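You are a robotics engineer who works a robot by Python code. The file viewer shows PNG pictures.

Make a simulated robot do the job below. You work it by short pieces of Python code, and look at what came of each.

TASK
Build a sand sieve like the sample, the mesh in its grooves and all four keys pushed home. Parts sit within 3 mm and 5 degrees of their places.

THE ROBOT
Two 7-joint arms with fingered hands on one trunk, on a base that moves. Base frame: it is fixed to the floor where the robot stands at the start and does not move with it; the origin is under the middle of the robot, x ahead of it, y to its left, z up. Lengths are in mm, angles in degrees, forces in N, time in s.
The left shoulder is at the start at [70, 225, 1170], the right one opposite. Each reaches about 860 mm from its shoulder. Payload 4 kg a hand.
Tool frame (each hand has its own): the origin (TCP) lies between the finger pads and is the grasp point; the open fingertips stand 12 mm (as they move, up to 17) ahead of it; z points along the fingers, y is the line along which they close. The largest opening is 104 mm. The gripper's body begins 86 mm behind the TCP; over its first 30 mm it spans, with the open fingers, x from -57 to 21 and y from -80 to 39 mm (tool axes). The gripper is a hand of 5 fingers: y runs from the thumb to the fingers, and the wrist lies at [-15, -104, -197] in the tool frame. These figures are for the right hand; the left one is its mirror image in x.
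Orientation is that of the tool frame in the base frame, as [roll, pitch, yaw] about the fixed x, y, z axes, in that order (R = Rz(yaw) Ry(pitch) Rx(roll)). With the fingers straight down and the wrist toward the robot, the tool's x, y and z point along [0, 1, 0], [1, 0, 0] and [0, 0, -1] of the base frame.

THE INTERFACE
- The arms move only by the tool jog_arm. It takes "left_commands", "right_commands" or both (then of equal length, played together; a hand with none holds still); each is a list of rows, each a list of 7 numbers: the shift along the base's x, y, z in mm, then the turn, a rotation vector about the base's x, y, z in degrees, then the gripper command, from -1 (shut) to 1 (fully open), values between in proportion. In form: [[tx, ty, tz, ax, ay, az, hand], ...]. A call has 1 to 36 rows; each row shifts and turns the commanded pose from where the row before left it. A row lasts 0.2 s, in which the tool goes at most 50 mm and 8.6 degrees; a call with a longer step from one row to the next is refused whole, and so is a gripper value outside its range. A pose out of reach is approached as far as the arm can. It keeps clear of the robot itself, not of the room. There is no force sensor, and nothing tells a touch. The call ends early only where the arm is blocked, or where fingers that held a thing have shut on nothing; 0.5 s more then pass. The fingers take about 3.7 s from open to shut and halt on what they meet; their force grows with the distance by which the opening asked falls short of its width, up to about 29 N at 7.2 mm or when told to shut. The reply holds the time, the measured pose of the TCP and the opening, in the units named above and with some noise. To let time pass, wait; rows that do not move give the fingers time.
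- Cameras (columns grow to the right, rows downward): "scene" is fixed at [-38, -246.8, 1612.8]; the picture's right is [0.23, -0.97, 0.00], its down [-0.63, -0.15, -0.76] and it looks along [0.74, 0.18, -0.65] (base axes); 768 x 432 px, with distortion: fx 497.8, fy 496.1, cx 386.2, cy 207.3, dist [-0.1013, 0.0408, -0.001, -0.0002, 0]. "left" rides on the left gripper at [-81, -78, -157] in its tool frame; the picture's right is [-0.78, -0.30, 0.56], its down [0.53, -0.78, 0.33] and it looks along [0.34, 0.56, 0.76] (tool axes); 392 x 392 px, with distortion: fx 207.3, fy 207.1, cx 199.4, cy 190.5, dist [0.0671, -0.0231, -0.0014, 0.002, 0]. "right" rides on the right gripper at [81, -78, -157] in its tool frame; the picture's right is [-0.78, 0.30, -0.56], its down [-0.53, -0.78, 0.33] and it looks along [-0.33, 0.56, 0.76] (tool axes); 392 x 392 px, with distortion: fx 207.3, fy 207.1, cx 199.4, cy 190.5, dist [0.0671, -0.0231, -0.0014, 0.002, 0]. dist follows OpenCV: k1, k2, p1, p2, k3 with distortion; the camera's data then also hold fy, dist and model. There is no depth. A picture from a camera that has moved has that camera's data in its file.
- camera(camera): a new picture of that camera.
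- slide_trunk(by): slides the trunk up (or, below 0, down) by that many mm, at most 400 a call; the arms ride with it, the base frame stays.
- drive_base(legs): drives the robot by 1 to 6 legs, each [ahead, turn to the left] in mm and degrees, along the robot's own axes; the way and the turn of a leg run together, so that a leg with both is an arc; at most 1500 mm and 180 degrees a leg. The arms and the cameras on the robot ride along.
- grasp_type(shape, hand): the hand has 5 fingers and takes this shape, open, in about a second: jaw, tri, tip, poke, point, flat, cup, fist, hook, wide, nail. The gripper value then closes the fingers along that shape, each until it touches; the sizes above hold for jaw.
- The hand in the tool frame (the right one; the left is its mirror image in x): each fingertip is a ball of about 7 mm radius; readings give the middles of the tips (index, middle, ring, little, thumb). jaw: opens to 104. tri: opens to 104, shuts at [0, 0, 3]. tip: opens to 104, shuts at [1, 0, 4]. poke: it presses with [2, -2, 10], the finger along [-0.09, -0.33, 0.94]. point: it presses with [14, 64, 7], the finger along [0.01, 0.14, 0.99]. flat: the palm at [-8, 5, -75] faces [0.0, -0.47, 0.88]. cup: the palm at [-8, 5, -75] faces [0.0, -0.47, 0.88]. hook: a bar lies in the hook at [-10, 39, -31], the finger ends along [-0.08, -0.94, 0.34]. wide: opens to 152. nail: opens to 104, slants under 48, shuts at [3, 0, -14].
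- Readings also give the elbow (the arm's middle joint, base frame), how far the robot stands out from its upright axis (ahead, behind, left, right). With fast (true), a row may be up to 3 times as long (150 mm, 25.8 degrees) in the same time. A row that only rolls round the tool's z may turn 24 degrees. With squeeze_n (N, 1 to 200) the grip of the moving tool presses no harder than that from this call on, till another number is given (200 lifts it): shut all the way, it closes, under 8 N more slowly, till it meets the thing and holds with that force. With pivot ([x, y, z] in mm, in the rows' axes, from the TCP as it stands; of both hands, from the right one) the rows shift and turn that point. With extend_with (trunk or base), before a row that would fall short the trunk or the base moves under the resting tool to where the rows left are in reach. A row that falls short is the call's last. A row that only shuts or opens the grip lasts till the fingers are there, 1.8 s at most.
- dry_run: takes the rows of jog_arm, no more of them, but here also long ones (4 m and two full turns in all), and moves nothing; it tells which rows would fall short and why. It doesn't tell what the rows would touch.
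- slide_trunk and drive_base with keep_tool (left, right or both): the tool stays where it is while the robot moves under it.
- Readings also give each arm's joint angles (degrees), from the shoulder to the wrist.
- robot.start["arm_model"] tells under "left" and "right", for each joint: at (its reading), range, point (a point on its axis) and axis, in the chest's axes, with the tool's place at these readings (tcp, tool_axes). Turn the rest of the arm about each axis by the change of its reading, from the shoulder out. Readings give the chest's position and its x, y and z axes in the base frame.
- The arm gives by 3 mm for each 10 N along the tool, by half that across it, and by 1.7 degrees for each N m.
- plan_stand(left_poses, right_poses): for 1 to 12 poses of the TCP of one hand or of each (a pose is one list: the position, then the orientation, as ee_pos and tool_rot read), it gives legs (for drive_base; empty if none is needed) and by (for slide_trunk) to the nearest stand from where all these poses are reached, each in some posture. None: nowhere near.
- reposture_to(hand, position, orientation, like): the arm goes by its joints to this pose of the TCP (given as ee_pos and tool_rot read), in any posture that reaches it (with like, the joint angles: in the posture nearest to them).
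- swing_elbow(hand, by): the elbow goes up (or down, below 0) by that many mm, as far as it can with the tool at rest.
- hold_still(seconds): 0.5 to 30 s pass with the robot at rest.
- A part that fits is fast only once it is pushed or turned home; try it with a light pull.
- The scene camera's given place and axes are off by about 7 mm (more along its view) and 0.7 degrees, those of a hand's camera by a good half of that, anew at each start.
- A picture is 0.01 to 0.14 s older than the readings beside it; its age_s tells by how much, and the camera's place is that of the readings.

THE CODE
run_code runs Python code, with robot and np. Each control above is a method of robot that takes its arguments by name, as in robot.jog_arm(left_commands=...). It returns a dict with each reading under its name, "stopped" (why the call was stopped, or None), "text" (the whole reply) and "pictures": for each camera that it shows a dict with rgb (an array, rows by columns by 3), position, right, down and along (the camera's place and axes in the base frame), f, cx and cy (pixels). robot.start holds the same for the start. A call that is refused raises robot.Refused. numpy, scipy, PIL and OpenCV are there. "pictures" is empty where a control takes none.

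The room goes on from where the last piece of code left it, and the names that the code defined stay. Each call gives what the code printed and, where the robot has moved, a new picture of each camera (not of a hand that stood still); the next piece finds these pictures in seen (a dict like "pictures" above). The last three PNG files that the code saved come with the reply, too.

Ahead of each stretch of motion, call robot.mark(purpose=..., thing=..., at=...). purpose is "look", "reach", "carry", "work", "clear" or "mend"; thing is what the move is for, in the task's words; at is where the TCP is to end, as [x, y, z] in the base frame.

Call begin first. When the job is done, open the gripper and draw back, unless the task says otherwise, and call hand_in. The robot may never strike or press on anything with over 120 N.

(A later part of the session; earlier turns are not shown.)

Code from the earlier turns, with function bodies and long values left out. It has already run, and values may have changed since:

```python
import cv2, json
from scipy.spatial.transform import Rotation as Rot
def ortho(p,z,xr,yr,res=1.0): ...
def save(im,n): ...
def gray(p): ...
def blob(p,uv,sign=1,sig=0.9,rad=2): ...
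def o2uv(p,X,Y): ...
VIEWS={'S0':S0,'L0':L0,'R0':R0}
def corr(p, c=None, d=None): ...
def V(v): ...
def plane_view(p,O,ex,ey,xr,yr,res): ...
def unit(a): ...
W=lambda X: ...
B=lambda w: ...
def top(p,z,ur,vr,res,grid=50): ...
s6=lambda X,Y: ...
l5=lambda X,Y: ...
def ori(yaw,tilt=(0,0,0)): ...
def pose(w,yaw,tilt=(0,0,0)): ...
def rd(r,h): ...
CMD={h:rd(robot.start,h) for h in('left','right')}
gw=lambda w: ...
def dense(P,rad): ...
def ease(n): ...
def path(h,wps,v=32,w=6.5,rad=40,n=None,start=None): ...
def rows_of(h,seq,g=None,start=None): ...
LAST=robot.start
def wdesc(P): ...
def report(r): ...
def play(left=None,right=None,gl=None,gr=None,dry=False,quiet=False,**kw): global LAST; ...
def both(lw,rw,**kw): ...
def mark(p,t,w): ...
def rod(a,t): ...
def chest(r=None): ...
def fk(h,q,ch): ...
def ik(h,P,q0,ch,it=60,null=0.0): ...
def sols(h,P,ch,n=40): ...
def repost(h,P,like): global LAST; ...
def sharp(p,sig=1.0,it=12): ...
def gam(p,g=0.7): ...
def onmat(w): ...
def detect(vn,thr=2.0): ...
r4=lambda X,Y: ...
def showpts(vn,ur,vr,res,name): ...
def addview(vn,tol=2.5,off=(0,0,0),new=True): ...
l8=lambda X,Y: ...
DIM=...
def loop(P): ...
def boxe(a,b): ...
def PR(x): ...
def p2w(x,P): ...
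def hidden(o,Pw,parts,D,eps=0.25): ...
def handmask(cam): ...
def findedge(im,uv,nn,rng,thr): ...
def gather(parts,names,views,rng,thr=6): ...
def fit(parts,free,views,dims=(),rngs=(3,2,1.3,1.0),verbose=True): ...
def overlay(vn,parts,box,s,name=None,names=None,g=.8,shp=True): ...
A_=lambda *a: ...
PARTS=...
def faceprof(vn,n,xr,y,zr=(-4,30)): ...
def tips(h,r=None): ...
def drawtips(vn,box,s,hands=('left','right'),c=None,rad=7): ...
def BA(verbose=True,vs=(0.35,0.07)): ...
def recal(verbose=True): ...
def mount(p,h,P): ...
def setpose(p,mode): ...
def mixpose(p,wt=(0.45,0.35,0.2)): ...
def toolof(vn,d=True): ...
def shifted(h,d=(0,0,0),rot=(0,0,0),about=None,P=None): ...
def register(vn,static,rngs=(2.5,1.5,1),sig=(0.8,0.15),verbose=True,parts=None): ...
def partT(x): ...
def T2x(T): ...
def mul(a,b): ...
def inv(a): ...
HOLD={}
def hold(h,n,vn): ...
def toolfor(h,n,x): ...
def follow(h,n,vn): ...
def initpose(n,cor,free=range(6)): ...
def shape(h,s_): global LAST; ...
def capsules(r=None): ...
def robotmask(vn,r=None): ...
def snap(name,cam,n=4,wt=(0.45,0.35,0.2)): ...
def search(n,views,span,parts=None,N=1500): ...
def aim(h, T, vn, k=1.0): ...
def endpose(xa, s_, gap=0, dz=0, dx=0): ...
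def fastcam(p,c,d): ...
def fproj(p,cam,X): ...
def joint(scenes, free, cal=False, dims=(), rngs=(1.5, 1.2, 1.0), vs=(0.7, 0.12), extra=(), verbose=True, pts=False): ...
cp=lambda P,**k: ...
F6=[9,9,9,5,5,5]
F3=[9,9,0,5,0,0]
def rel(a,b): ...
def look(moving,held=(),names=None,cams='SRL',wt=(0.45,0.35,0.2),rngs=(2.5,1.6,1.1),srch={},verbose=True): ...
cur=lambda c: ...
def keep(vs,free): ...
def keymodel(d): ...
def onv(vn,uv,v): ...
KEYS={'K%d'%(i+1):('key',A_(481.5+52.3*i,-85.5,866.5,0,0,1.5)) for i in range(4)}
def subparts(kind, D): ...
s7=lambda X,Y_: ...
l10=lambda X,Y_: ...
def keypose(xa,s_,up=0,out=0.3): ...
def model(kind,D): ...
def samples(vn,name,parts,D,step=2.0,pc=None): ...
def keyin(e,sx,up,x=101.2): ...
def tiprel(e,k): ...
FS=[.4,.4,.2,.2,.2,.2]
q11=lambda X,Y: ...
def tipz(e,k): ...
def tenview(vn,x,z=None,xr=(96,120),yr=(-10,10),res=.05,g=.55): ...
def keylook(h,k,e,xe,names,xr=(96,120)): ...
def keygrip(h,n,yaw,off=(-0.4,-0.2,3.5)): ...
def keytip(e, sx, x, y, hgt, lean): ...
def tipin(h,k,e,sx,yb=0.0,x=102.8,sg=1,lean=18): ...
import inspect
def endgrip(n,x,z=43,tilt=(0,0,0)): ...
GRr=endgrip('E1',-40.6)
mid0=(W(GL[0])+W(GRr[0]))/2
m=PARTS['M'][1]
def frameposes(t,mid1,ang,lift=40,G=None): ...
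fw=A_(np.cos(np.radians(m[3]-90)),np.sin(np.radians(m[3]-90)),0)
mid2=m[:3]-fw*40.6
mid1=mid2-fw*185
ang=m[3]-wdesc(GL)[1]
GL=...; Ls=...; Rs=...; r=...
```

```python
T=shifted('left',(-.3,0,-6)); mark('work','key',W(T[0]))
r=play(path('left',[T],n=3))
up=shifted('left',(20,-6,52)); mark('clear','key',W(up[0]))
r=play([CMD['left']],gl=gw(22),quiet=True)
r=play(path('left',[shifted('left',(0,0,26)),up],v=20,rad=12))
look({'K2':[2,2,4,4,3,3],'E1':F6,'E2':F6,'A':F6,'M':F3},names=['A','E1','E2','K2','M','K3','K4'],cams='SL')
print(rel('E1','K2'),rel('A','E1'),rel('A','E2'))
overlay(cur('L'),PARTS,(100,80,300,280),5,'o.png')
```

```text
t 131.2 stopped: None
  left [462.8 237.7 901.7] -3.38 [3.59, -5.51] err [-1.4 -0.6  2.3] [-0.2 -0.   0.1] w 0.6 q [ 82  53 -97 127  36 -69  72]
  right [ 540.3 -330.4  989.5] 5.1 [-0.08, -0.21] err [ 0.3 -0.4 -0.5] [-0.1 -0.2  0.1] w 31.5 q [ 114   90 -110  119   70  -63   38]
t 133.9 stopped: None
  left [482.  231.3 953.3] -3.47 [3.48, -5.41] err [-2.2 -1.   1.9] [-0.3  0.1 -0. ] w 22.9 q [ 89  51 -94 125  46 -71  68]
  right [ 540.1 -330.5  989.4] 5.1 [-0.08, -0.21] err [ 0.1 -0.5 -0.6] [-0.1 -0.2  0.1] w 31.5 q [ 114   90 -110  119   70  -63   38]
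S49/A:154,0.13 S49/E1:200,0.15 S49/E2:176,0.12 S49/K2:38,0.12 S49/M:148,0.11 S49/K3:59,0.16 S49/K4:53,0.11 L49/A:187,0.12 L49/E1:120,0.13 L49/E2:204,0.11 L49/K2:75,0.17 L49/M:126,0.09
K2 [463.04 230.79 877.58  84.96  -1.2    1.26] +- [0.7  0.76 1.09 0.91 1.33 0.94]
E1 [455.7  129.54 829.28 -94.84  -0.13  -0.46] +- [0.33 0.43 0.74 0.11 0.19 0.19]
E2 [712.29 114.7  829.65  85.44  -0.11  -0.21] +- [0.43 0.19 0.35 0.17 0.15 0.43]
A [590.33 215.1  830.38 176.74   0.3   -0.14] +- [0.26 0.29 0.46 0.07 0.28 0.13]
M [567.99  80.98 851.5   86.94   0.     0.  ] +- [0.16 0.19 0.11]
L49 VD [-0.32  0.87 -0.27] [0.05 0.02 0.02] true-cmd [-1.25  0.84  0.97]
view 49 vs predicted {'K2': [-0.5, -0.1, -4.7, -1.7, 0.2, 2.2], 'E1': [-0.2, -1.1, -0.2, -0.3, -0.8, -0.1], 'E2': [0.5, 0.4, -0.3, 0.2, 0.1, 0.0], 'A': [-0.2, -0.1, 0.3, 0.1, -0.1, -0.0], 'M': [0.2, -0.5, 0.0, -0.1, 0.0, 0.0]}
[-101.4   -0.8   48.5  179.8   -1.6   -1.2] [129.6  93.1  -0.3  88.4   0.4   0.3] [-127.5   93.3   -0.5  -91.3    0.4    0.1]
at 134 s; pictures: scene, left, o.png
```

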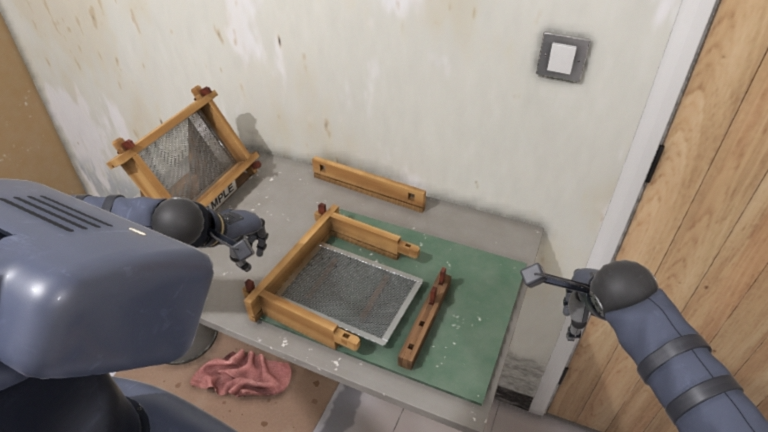

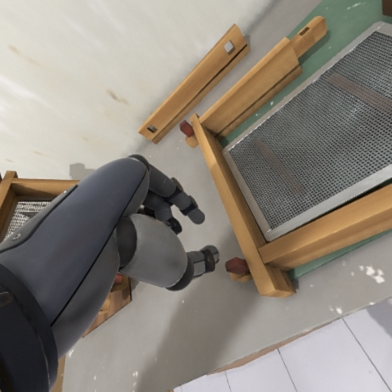

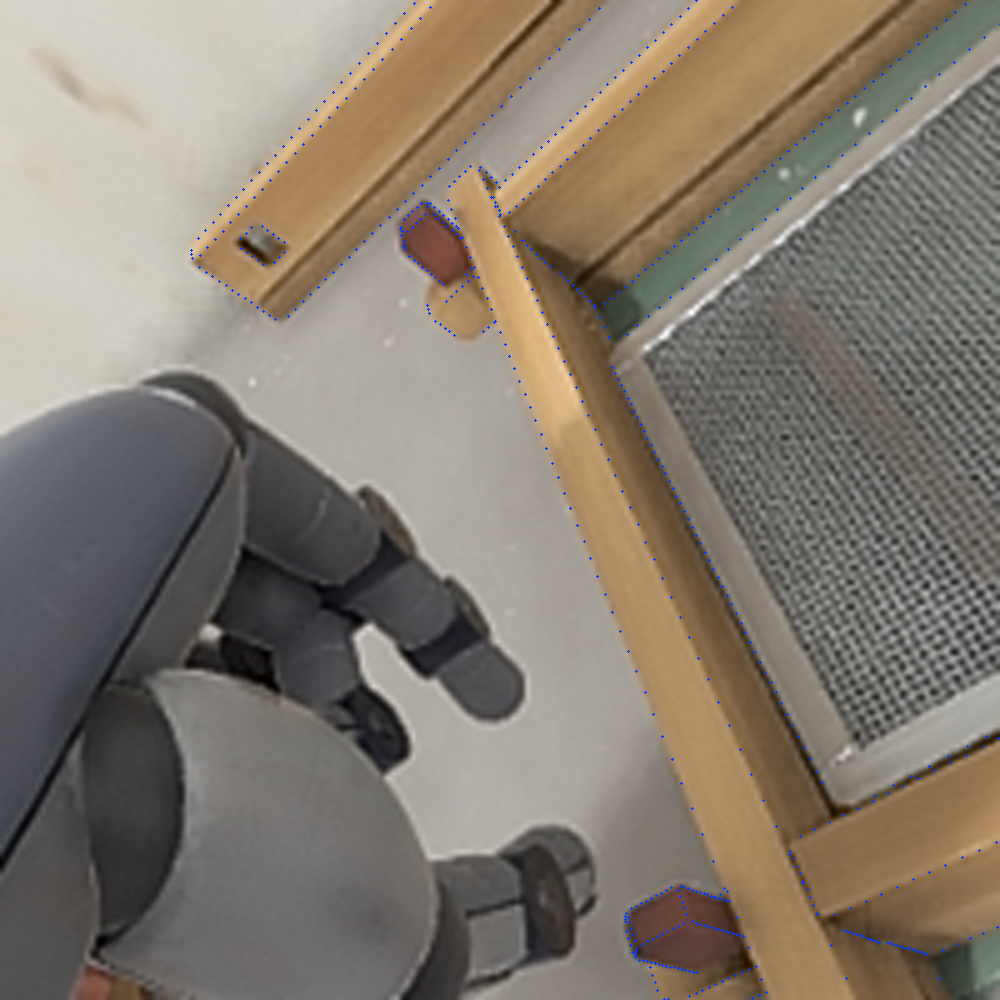

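```python
def endgrip(n,x,z=43,lean=0):
    e=PARTS[n][1]; P=pose(p2w(e,(x,0,z)),(e[3]+180)%180-90); return shifted('left',rot=W(P[1].apply([0,1,0]))*lean,P=P)
def segd(a,b,c,d):
    t=np.linspace(0,1,25)[:,None]; P=a+(b-a)*t; Q=c+(d-c)*t; return np.linalg.norm(P[:,None]-Q[None],axis=2).min()
def clearance(r=None):
    C=capsules(r); o={}
    for x in C:
        for y in C:
            if x[0]=='left' and y[0]=='right': k=(x[1],y[1]); o[k]=min(o.get(k,999),int(segd(x[2],x[3],y[2],y[3])-x[4]-y[4]))
    return o
PARTS['E1'][1][2]=PARTS['E2'][1][2]=830
GL=endgrip('E2',46,lean=15); GRr=endgrip('E1',-35,lean=18)
HL=shifted('left',(0,0,36),P=GL); HR=shifted('right',(-4,-55,38),P=GRr)
mark('reach','end pieces of the frame',W(GL[0]))
shape('left','tri')
mv=both([shifted('left',(-50,15,35),P=HL),HL],[shifted('right',(10,-90,45),P=HR),HR],v=40)
r=play(**mv,gl=gw(31),dry=True)
if 'every row' in r['text']:
    r=play(**mv,gl=gw(31),squeeze_n=15); print(W(r['left_elbow']),W(r['right_elbow']),clearance())
    look({'E1':[2,2,.3,1,.3,.3],'E2':[2,2,.3,1,.3,.3],'A':[2,2,.3,1,.3,.3],'M':F3},names=['A','E1','E2','M','K3','K4'])
    print(rel('A','E1'),rel('A','E2'))
```

```text
101.2 [[-8.4, 56.8, 2.6], [7.7, 54.3, 5.0], [24.9, -6.9, -55.3], [36.3, -8.6, -62.4], [0.1, -57.2, 1.6]]
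14 every row is in reach
left fingertips at the last pose, as now bent (base frame): [[785.0, 15.0, 906.0], [788.0, 32.0, 909.0], [727.0, 48.0, 970.0], [728.0, 56.0, 980.0], [675.0, 51.0, 909.0]]
right fingertips at the last pose, as now bent (base frame): [[491.0, 35.0, 910.0], [488.0, 19.0, 904.0], [450.0, -7.0, 955.0], [445.0, -19.0, 958.0], [444.0, 38.0, 908.0]]
t 138.2 stopped: None
  left [712.6 158.8 908.9] -4.37 [14.67, -0.93] err [-3.2 -1.8 -0. ] [-0.3  0.2  0.2] w 31.4 q [ 86   6 -96  54  56 -61  40]
  right [454.6 110.2 908.8] -4.88 [17.84, -1.43] err [ 0.3  0.7 -2.1] [-0.1  0.1 -0. ] w 31.5 q [  93   18 -108  120   43  -80  132]
[ 352.  307. 1147.] [ 436.1 -238.4 1180.2] {('hand', 'hand'): 147, ('hand', 'cam'): 218, ('hand', 'arm'): 234, ('cam', 'hand'): 130, ('cam', 'cam'): 210, ('cam', 'arm'): 197, ('arm', 'hand'): 99, ('arm', 'cam'): 50, ('arm', 'arm'): 122}
S50/A:110,0.09 S50/E1:89,0.16 S50/E2:102,0.15 S50/M:50,0.08 S50/K3:13,0.62 R50/A:174,0.15 R50/E1:137,0.18 R50/E2:195,0.21 R50/M:106,0.08 R50/K3:21,0.14 R50/K4:32,0.24 L50/A:49,0.14 L50/E2:209,0.23 L50/M:47,0.08
E1 [455.41 129.33 829.98 -94.91  -0.12  -0.52] +- [0.2  0.19 0.28 0.07 0.13 0.17]
E2 [711.75 114.33 830.03  85.54  -0.05  -0.19] +- [0.2  0.12 0.16 0.09 0.09 0.18]
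A [590.61 214.87 830.26 176.66   0.32  -0.13] +- [0.2  0.24 0.24 0.06 0.2  0.11]
M [567.92  80.76 851.5   86.97   0.     0.  ] +- [0.13 0.15 0.09]
R50 VD [ 0.14  1.14 -0.99] [-0.08  0.15  0.01] true-cmd [-0.13  1.29 -2.09]
L50 VD [-0.06  0.61  0.79] [-0.05  0.18  0.14] true-cmd [-2.47 -0.16  0.49]
view 50 vs predicted {'E1': [-0.3, -0.2, -0.0, -0.1, 0.0, -0.1], 'E2': [-0.5, -0.4, 0.0, 0.1, 0.1, 0.0], 'A': [0.3, -0.2, -0.1, -0.1, 0.0, 0.0], 'M': [-0.1, -0.2, 0.0, 0.0, 0.0, 0.0]}
[130.   93.3   0.5  88.4   0.4   0.4] [-126.8   93.3    0.1  -91.1    0.4    0.1]
at 138 s; pictures: scene, right, left
```

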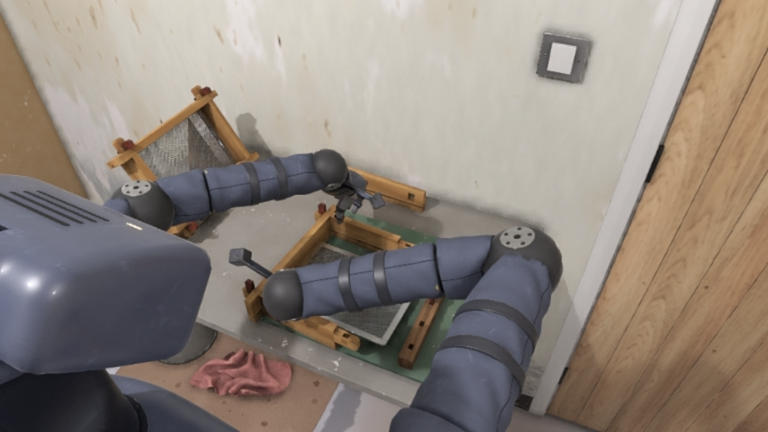

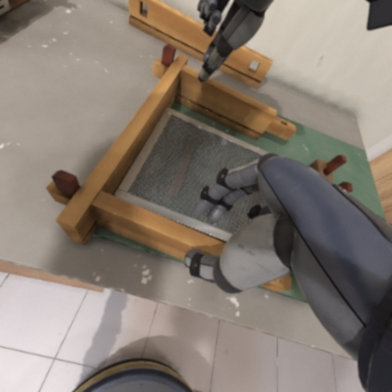

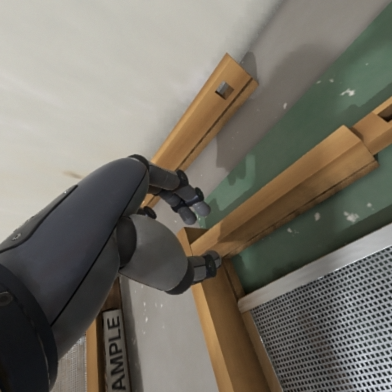

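```python
GL=endgrip('E2',46,lean=15); GRr=endgrip('E1',-35,lean=18)
TL=aim('left',GL,cur('L')); TR=aim('right',GRr,cur('R'),.7)
mv=both([TL],[shifted('right',(0,0,27),P=TR),TR],v=22,rad=12)
r=play(**mv); print(W(r['left_elbow']),W(r['right_elbow']),clearance())
look({'E1':[2,2,.3,1,.3,.3],'E2':[2,2,.3,1,.3,.3],'A':[2,2,.3,1,.3,.3],'M':FS},names=['A','E1','E2','M'])
def tiploc(h,n,vn=None):
    vn=vn or cur(h[0].upper()); T=toolof(vn); x=PARTS[n][1]; return (W(T[0]+T[1].apply(VIEWS[vn]['tips'][h][[0,1,4]]))-x[:3])@PR(x)
print(tiploc('left','E2'),tiploc('right','E1'))
```

```text
t 139.6 stopped: None
  left [716.  160.4 874.9] -4.64 [14.93, -1.51] err [-1.6  0.   2.4] [-0.2  0.   0.1] w 31.4 q [ 83   5 -97  51  53 -58  41]
  right [457.8 163.7 872.9] -4.85 [18.01, -1.82] err [-0.3  0.3 -1.5] [-0.  -0.1  0. ] w 31.5 q [  89    8 -110  108   41  -78  134]
[ 353.4  294.8 1124.9] [ 437.  -179.  1159.9] {('hand', 'hand'): 146, ('hand', 'cam'): 223, ('hand', 'arm'): 220, ('cam', 'hand'): 141, ('cam', 'cam'): 220, ('cam', 'arm'): 187, ('arm', 'hand'): 76, ('arm', 'cam'): 12, ('arm', 'arm'): 77}
S51/A:59,0.09 S51/E1:91,0.21 S51/E2:63,0.11 S51/M:52,0.10 R51/A:236,0.32 R51/E1:91,0.21 R51/E2:181,0.19 R51/M:103,0.15 L51/A:26,0.13 L51/E2:197,0.21 L51/M:44,0.09
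E1 [455.52 129.33 829.76 -94.94  -0.19  -0.39] +- [0.21 0.17 0.28 0.07 0.13 0.19]
E2 [711.81 114.34 829.88  85.67   0.17  -0.02] +- [0.25 0.12 0.18 0.11 0.1  0.18]
A [590.81 215.04 829.98 176.7    0.23  -0.1 ] +- [0.27 0.2  0.22 0.05 0.19 0.17]
M [568.09  81.03 851.36  86.98   0.     0.1 ] +- [0.15 0.15 0.16 0.08 0.09 0.12]
R51 VD [ 0.41  0.23 -1.05] [-0.05  0.04  0.08] true-cmd [ 0.15  0.66 -1.72]
L51 VD [-0.86  0.67  1.07] [-0.01  0.15 -0.03] true-cmd [-1.84  0.52  2.15]
view 51 vs predicted {'E1': [0.1, -0.0, -0.2, -0.0, -0.1, 0.1], 'E2': [0.1, 0.0, -0.2, 0.1, 0.2, 0.2], 'A': [0.2, 0.2, -0.3, 0.0, -0.1, 0.0], 'M': [0.2, 0.3, -0.1, 0.0, 0.0, 0.1]}
[[ 38.9 -22.8  38.6]
 [ 56.3 -22.7  43.4]
 [ 47.8  23.   42.3]] [[-44.7  22.   41.5]
 [-29.   23.3  36.8]
 [-35.5 -24.   39.9]]
at 140 s; pictures: scene, right, left
```

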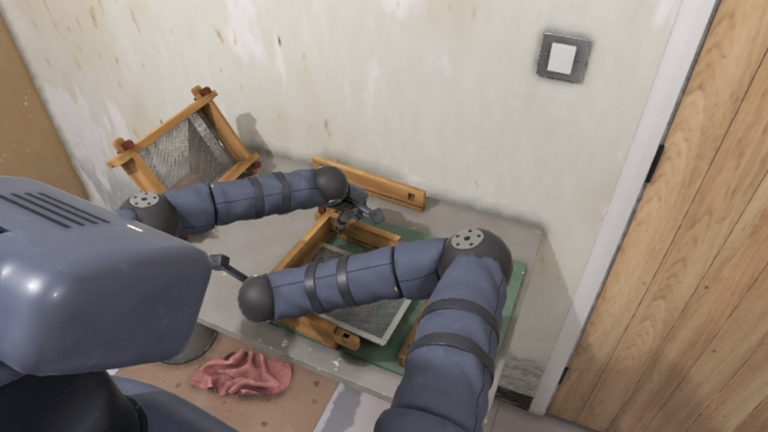

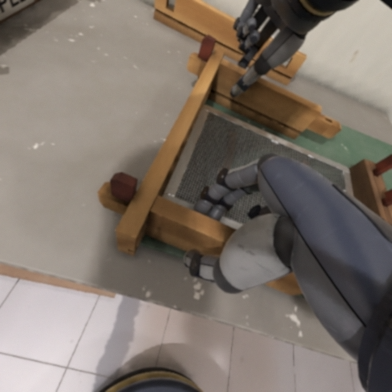

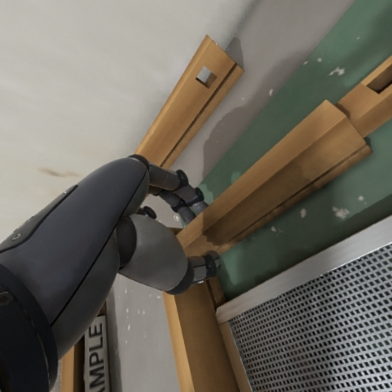

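```python
hold('left','E2',cur('L')); hold('right','E1',cur('R')); H0={k:v for k,v in HOLD.items()}
r=play([CMD['left']],[CMD['right']],gl=-1,gr=-1,squeeze_n=15)
look({'E1':F6,'E2':F6,'A':F6,'M':FS},names=['A','E1','E2','M'])
print(tiploc('left','E2'),tiploc('right','E1')); print(rel('A','E1'),rel('A','E2'))
hold('left','E2',cur('L')); hold('right','E1',cur('R'))
def endat(n,back,dz=0,dx=0,yaw=0,pitch=0):
    # pose of an end beside the mesh, 'back' mm short of home; dz, dx (to the left) and angles are taken at the groove's mouth
    m=PARTS['M'][1].copy(); m[4:]=0; m[2]=ZG-16.5; s_=1 if n=='E2' else -1
    R=Rot.from_euler('xz',[pitch,yaw],degrees=True); mouth=A_(s_*DIM['MS']+dx,back-DIM['LB'],dz)
    return T2x(mul(partT(m),(mouth+R.apply([0,DIM['LB'],0]),R*Rot.from_euler('z',90*s_,degrees=True))))
ZG=850.7
print(endat('E1',185),endat('E2',185))
def carry(TL,TR,lift,n=16):
    S=(CMD['left'],CMD['right']); c0=(W(S[0][0])+W(S[1][0]))/2; c1=(W(TL[0])+W(TR[0]))/2
    a=lambda p,q:np.degrees(np.arctan2(*(W(p[0]-q[0])[1::-1]))); ang=a(TL,TR)-a(*S); out=[[],[]]
    ts=np.r_[0,0,0,np.cumsum(np.r_[.25,.6,np.ones(n-4),.6,.25])]; ts/=ts[-1]; zs=np.r_[.15,.45,.8,np.ones(n-3),.9,.6,.3]*lift; zs[-1]=0; zs[-2]=.4*lift; zs[-3]=.8*lift
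    for i,(P,T) in enumerate(zip(S,(TL,TR))):
        f=lambda t:shifted('left',(c1-c0)*t,(0,0,ang*t),about=c0,P=P); E=mul(inv(f(1)),T)
        for t,z in zip(ts,zs): out[i].append(shifted('left',(0,0,z),P=mul(f(t),(E[0]*t,Rot.from_rotvec(E[1].as_rotvec()*t)))))
        print('residual',E[0],np.degrees(E[1].as_rotvec()))
    return out
TL=toolfor('left','E2',endat('E2',200,25)); TR=toolfor('right','E1',endat('E1',200,25))
Ls,Rs=carry(TL,TR,30); r=play(Ls,Rs,dry=True)
```

```text
t 141.3 stopped: None
  left [715.  160.1 874.4] -4.64 [14.93, -1.51] err [-2.7 -0.3  1.9] [-0.2  0.   0.1] w 10.5 q [ 83   5 -97  52  53 -58  41]
  right [457.7 163.7 873.1] -4.75 [18.01, -1.79] err [-0.4  0.3 -1.3] [-0.  -0.1  0.1] w 11.2 q [  89    8 -110  109   41  -79  134]
S52/A:58,0.10 S52/E1:85,0.19 S52/E2:54,0.17 S52/M:52,0.11 R52/A:219,0.28 R52/E1:69,0.15 R52/E2:182,0.26 R52/M:103,0.18 L52/A:22,0.10 L52/E2:189,0.25 L52/M:44,0.13
E1 [455.88 129.86 828.06 -94.78   0.04   0.5 ] +- [0.77 0.56 1.66 0.09 0.16 0.3 ]
E2 [710.55 114.26 829.77  85.37   0.28   0.64] +- [0.27 0.13 0.24 0.12 0.1  0.21]
A [590.56 214.98 829.63 176.78  -0.04   0.05] +- [0.44 0.23 0.38 0.06 0.26 0.26]
M [568.28  81.08 851.23  86.97  -0.07   0.11] +- [0.16 0.15 0.16 0.08 0.1  0.13]
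R52 VD [ 0.41  0.05 -0.93] [-0.04 -0.01  0.05] true-cmd [ 0.24  0.45 -1.43]
L52 VD [-1.02  0.73  1.15] [0.02 0.11 0.02] true-cmd [-2.73  0.83  2.01]
view 52 vs predicted {'E1': [0.4, 0.5, -1.7, 0.2, 0.2, 0.9], 'E2': [-1.3, -0.1, -0.1, -0.3, 0.1, 0.7], 'A': [-0.3, -0.1, -0.3, 0.1, -0.3, 0.1], 'M': [0.2, 0.1, -0.1, -0.0, -0.1, 0.0]}
[[ 38.6 -12.1  38.3]
 [ 57.  -12.   42.9]
 [ 48.1  13.2  41.9]] [[-42.9  10.1  43.2]
 [-26.7  10.9  39.2]
 [-34.8 -13.4  42.1]]
[129.7  92.6  -1.7  88.4  -0.   -0.5] [-125.5   93.8    0.2  -91.4   -0.3   -0.6]
[376.8 -36.7 834.2  -3.    0.    0. ] [390.3 218.4 834.2 177.    0.    0. ]
residual [ 0.1 -1.5 -0.8] [-0.3 -0.3 -1.1]
residual [-0.1  1.5  0.8] [-0.2 -0.  -1.4]
19 every row is in reach
left fingertips at the last pose, as now bent (base frame): [[370.0, 173.0, 900.0], [353.0, 176.0, 904.0], [349.0, 157.0, 970.0], [340.0, 158.0, 979.0], [356.0, 150.0, 903.0]]
right fingertips at the last pose, as now bent (base frame): [[312.0, -76.0, 903.0], [328.0, -80.0, 898.0], [357.0, -107.0, 953.0], [369.0, -109.0, 956.0], [314.0, -102.0, 901.0]]
at 141 s; pictures: scene, right, left
```

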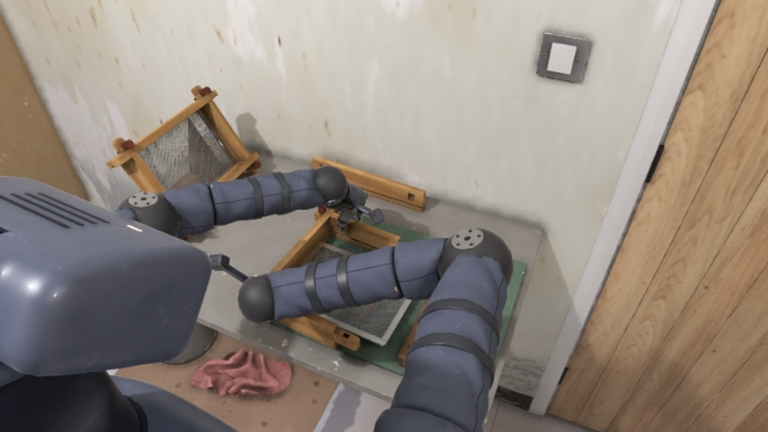

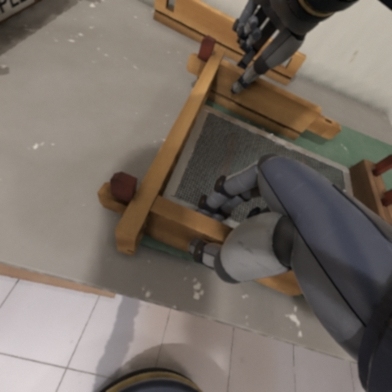

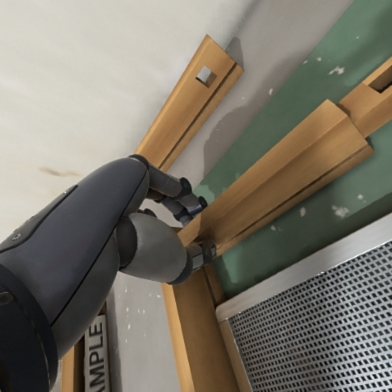

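```python
PARTS['E1'][1][2]=830
joint({v:(PARTS,['A','E1','E2','M']) for v in('S52','R52','L52')},[(PARTS[n][1],[2,2,.2,1,.5,.5]) for n in('A','E1','E2')])
hold('left','E2',cur('L')); hold('right','E1',cur('R')); H0=dict(HOLD)
mark('carry','frame onto the mesh',W(toolfor('left','E2',endat('E2',0))[0]))
r=play(**both([shifted('left',(0,3,40))],[shifted('right',(0,3,40))],v=14))
follow('left','E2','L52'); PARTS['A'][1][:3]+=(0,3,39)
for k,e,sx in(('K1','E2',1),('K2','E1',-1)): PARTS[k][1][:3]+=(0,3,39)
look({'E1':[1.5,1,1,2,3,3],'E2':[1.5,1,1,2,3,3],'A':F6,'M':[2,2,.2,1,.2,.2]},held=[('left','E2'),('right','E1')],names=['A','E1','E2','M'])
print(tiploc('left','E2'),tiploc('right','E1')); print(rel('A','E1'),rel('A','E2'),clearance())
```

```text
S52/A:58,0.11 S52/E1:87,0.17 S52/E2:54,0.18 S52/M:52,0.11 R52/A:224,0.29 R52/E1:89,0.23 R52/E2:180,0.26 R52/M:103,0.18 L52/A:22,0.08 L52/E2:190,0.25 L52/M:44,0.11
A [590.57 214.99 829.62 176.8   -0.05   0.06] +- [0.38 0.22 0.17 0.06 0.23 0.18]
E1 [455.08 129.28 829.92 -94.86   0.02   0.34] +- [0.22 0.16 0.2  0.07 0.15 0.23]
E2 [710.54 114.27 829.76  85.38   0.3    0.66] +- [0.22 0.12 0.15 0.11 0.09 0.19]
R52 VD [ 0.41 -0.01 -0.92] [-0.03 -0.    0.05] true-cmd [ 0.23  0.42 -1.43]
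L52 VD [-1.02  0.73  1.15] [0.02 0.11 0.02] true-cmd [-2.73  0.83  2.01]
t 142.5 stopped: None
  left [717.5 161.9 914.3] -4.64 [14.93, -1.51] err [-0.1 -1.5  1.8] [-0.2  0.   0.1] w 11.0 q [ 86   7 -95  54  54 -61  39]
  right [458.7 167.4 913.7] -4.85 [17.91, -1.81] err [ 0.6  1.  -0.7] [-0.1 -0.1  0. ] w 10.9 q [  92    9 -106  110   46  -81  131]
S53/A:62,0.12 S53/E1:94,0.12 S53/E2:75,0.19 S53/M:30,0.10 R53/A:237,0.37 R53/E1:89,0.15 R53/E2:179,0.25 R53/M:68,0.31 L53/A:37,0.09 L53/E2:193,0.16 L53/M:45,0.11
E1 [455.5  132.13 869.19 -95.15  -1.13   0.79] +- [0.27 0.22 0.5  0.08 0.14 0.21]
E2 [712.78 116.5  868.31  86.06   0.65  -0.08] +- [0.22 0.13 0.23 0.11 0.1  0.18]
A [591.26 217.72 868.63 176.56   0.09   0.  ] +- [0.3  0.18 0.38 0.05 0.18 0.19]
M [568.07  81.18 851.14  86.9   -0.1    0.03] +- [0.17 0.19 0.18 0.1  0.14 0.15]
R53 VD [ 0.35 -0.61 -0.45] [-0.01  0.05  0.04] true-cmd [ 0.62  0.31 -0.95]
L53 VD [-1.14  0.22  0.16] [0.05 0.09 0.  ] true-cmd [-1.61 -0.24  1.08]
view 53 vs predicted {'E1': [0.4, -0.6, -1.7, -0.2, -1.1, 0.4], 'E2': [-0.3, 0.7, -0.4, 0.7, 0.4, -0.6], 'A': [0.7, -0.3, 0.0, -0.2, 0.1, -0.1], 'M': [-0.2, 0.1, -0.1, -0.1, -0.0, -0.1]}
[[ 40.3 -11.5  39. ]
 [ 56.8 -12.1  42.8]
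 [ 48.2  13.2  42.2]] [[-43.7  12.3  44.6]
 [-26.6  11.3  39.1]
 [-34.6 -14.2  41.9]]
[130.4  93.6   0.7  88.3   1.3  -0.7] [-127.4   93.7   -0.2  -90.5   -0.6    0.1] {('hand', 'hand'): 146, ('hand', 'cam'): 224, ('hand', 'arm'): 220, ('cam', 'hand'): 142, ('cam', 'cam'): 221, ('cam', 'arm'): 185, ('arm', 'hand'): 70, ('arm', 'cam'): 7, ('arm', 'arm'): 77}
at 143 s; pictures: scene, right, left
```

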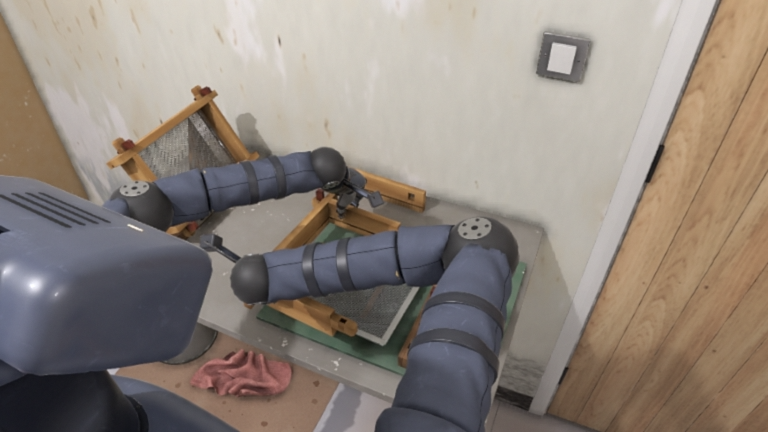

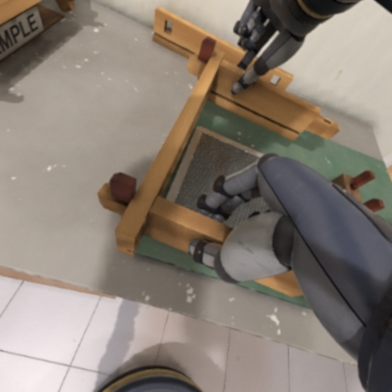

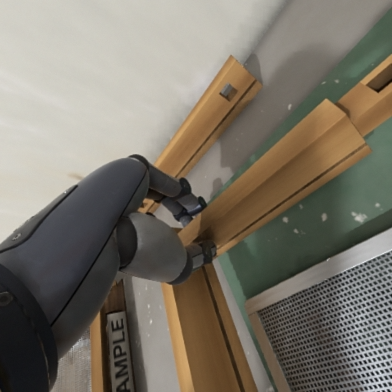

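```python
hold('left','E2',cur('L')); hold('right','E1',cur('R')); hold('left','A',cur('L')); H1=dict(HOLD)
def rekey():
    for k,e,sx in KEYS: PARTS[k][1][:]=keyin(e,sx,-.8)
KEYS=[('K1','E2',1),('K2','E1',-1)]; rekey()
def pair(back,dz=0,sp=1.5,dx=0,pitch=0,k=1.):
    y=np.degrees(sp/177)
    return (aim('left',toolfor('left','E2',endat('E2',back,dz,dx+sp,y,pitch)),cur('L'),k),aim('right',toolfor('right','E1',endat('E1',back,dz,dx-sp,-y,pitch)),cur('R'),k))
TL,TR=pair(190,34,k=.5)
Ls,Rs=carry(TL,TR,0,n=18); Ls=Ls[3:]; Rs=Rs[3:]
for S in(Ls,Rs):
    T=S[-1]; S[-1]=shifted('left',(0,0,-3),P=T); S+=[shifted('left',(0,0,-z),P=T) for z in(11,21,28,31)]
r=play(Ls,Rs,dry=True)
if 'every row' in r['text']:
    r=play(Ls,Rs); print(clearance())
    look({'E1':[1.5,1,1,2,3,3],'E2':[1.5,1,1,2,3,3],'A':F6,'M':[2,2,.2,1,.2,.2]},held=[('left','E2'),('right','E1'),('left','A')],names=['A','E1','E2','M','K3','K4'],srch={'E1':[1,1,1,.5,.7,.7],'E2':[1,1,1,.5,.7,.7],'A':[2,2,2,1.5,1,1]}); rekey()
    print(tiploc('left','E2'),tiploc('right','E1')); print(rel('A','E1'),rel('A','E2'),clearance())
```

```text
residual [ 0.  -1.  -0.3] [ 0.4 -0.8 -0.9]
residual [-0.   1.   0.3] [-0.3  1.1 -1.4]
22 every row is in reach
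left fingertips at the last pose, as now bent (base frame): [[379.0, 171.0, 877.0], [363.0, 175.0, 881.0], [361.0, 159.0, 953.0], [351.0, 160.0, 961.0], [366.0, 149.0, 880.0]]
right fingertips at the last pose, as now bent (base frame): [[321.0, -78.0, 882.0], [337.0, -82.0, 876.0], [370.0, -108.0, 936.0], [382.0, -112.0, 937.0], [323.0, -105.0, 880.0]]
t 147.3 stopped: None
  left [339.2 222.4 882.7] 86.5 [0.89, 14.47] err [0.3 0.3 1.3] [-0.2  0.1 -0.1] w 10.9 q [ 104   19 -122  117   95  -99  165]
  right [338.2 -36.1 881.8] 86.71 [2.16, 19.21] err [ 0.8 -0.7 -0.8] [ 0.1  0.1 -0.1] w 10.4 q [ 100   53 -124  126  114  -31  -22]
{('hand', 'hand'): 148, ('hand', 'cam'): 226, ('hand', 'arm'): 227, ('cam', 'hand'): 143, ('cam', 'cam'): 223, ('cam', 'arm'): 213, ('arm', 'hand'): 113, ('arm', 'cam'): 170, ('arm', 'arm'): 168}
S54/A:118,0.14 S54/E1:48,0.11 S54/E2:79,0.23 S54/M:111,0.09 S54/K3:28,0.28 S54/K4:51,0.11 R54/A:238,0.21 R54/E1:87,0.14 R54/E2:183,0.24 R54/M:31,0.10 L54/A:35,0.12 L54/E2:188,0.17
E1 [372.33 -37.24 838.91  -3.47   0.18  -1.72] +- [0.35 0.35 0.82 0.4  0.23 1.03]
E2 [384.19 219.31 838.27 177.28   0.37   0.83] +- [0.12 0.19 0.26 0.08 0.18 0.1 ]
A [284.55  94.43 839.44 -92.43   0.09   1.01] +- [0.18 0.24 0.26 0.06 0.1  0.16]
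M [568.19  81.26 851.13  87.01  -0.02  -0.02] +- [0.27 0.34 0.19 0.22 0.14 0.15]
R54 VD [0.34 0.03 0.03] [-0.03  0.01 -0.11] true-cmd [ 1.01 -0.08 -0.46]
L54 VD [-1.01 -0.84  1.37] [-0.05  0.19  0.  ] true-cmd [-1.25 -0.88  2.66]
view 54 vs predicted {'E1': [0.7, -0.3, 1.7, 0.2, 0.0, -1.8], 'E2': [-2.1, -0.6, 0.6, -0.1, 0.4, 0.8], 'A': [-3.3, -1.7, 2.3, -0.3, 0.2, 1.6], 'M': [0.1, 0.1, -0.0, 0.1, 0.1, -0.0]}
[[ 40.2 -11.4  39.3]
 [ 56.  -11.1  44.9]
 [ 48.2  13.3  42.7]] [[-42.   11.7  43.4]
 [-26.4  12.1  37.9]
 [-33.7 -14.4  40.3]]
[127.8  93.3   1.2  89.    2.7   0.2] [-129.    94.3    0.4  -90.3    0.2    0.3] {('hand', 'hand'): 148, ('hand', 'cam'): 226, ('hand', 'arm'): 227, ('cam', 'hand'): 143, ('cam', 'cam'): 223, ('cam', 'arm'): 213, ('arm', 'hand'): 113, ('arm', 'cam'): 170, ('arm', 'arm'): 168}
at 147 s; pictures: scene, right, left
```

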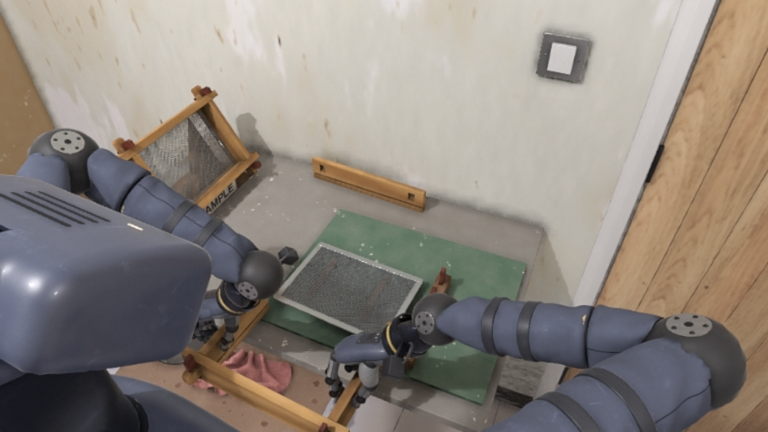

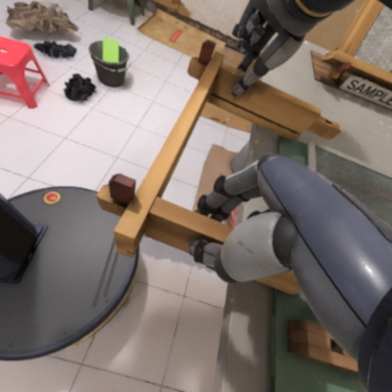

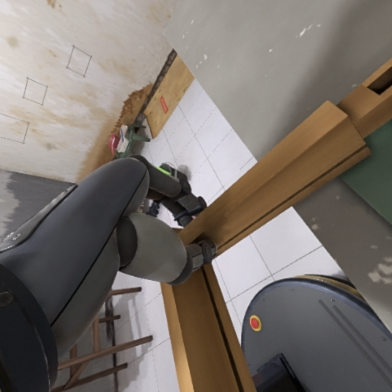

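```python
a=[overlay(v,PARTS,(85,165,315,310),6,names=['E1','A','K2'] if v=='R54' else []) for v in('R52','R54')]
save(np.vstack(a),'o.png')
overlay('S54',PARTS,(170,230,470,432),5,'o2.png')
overlay('R54',PARTS,(180,30,392,230),6,'o3.png')
```

```text
at 147 s; pictures: o.png, o2.png, o3.png
```

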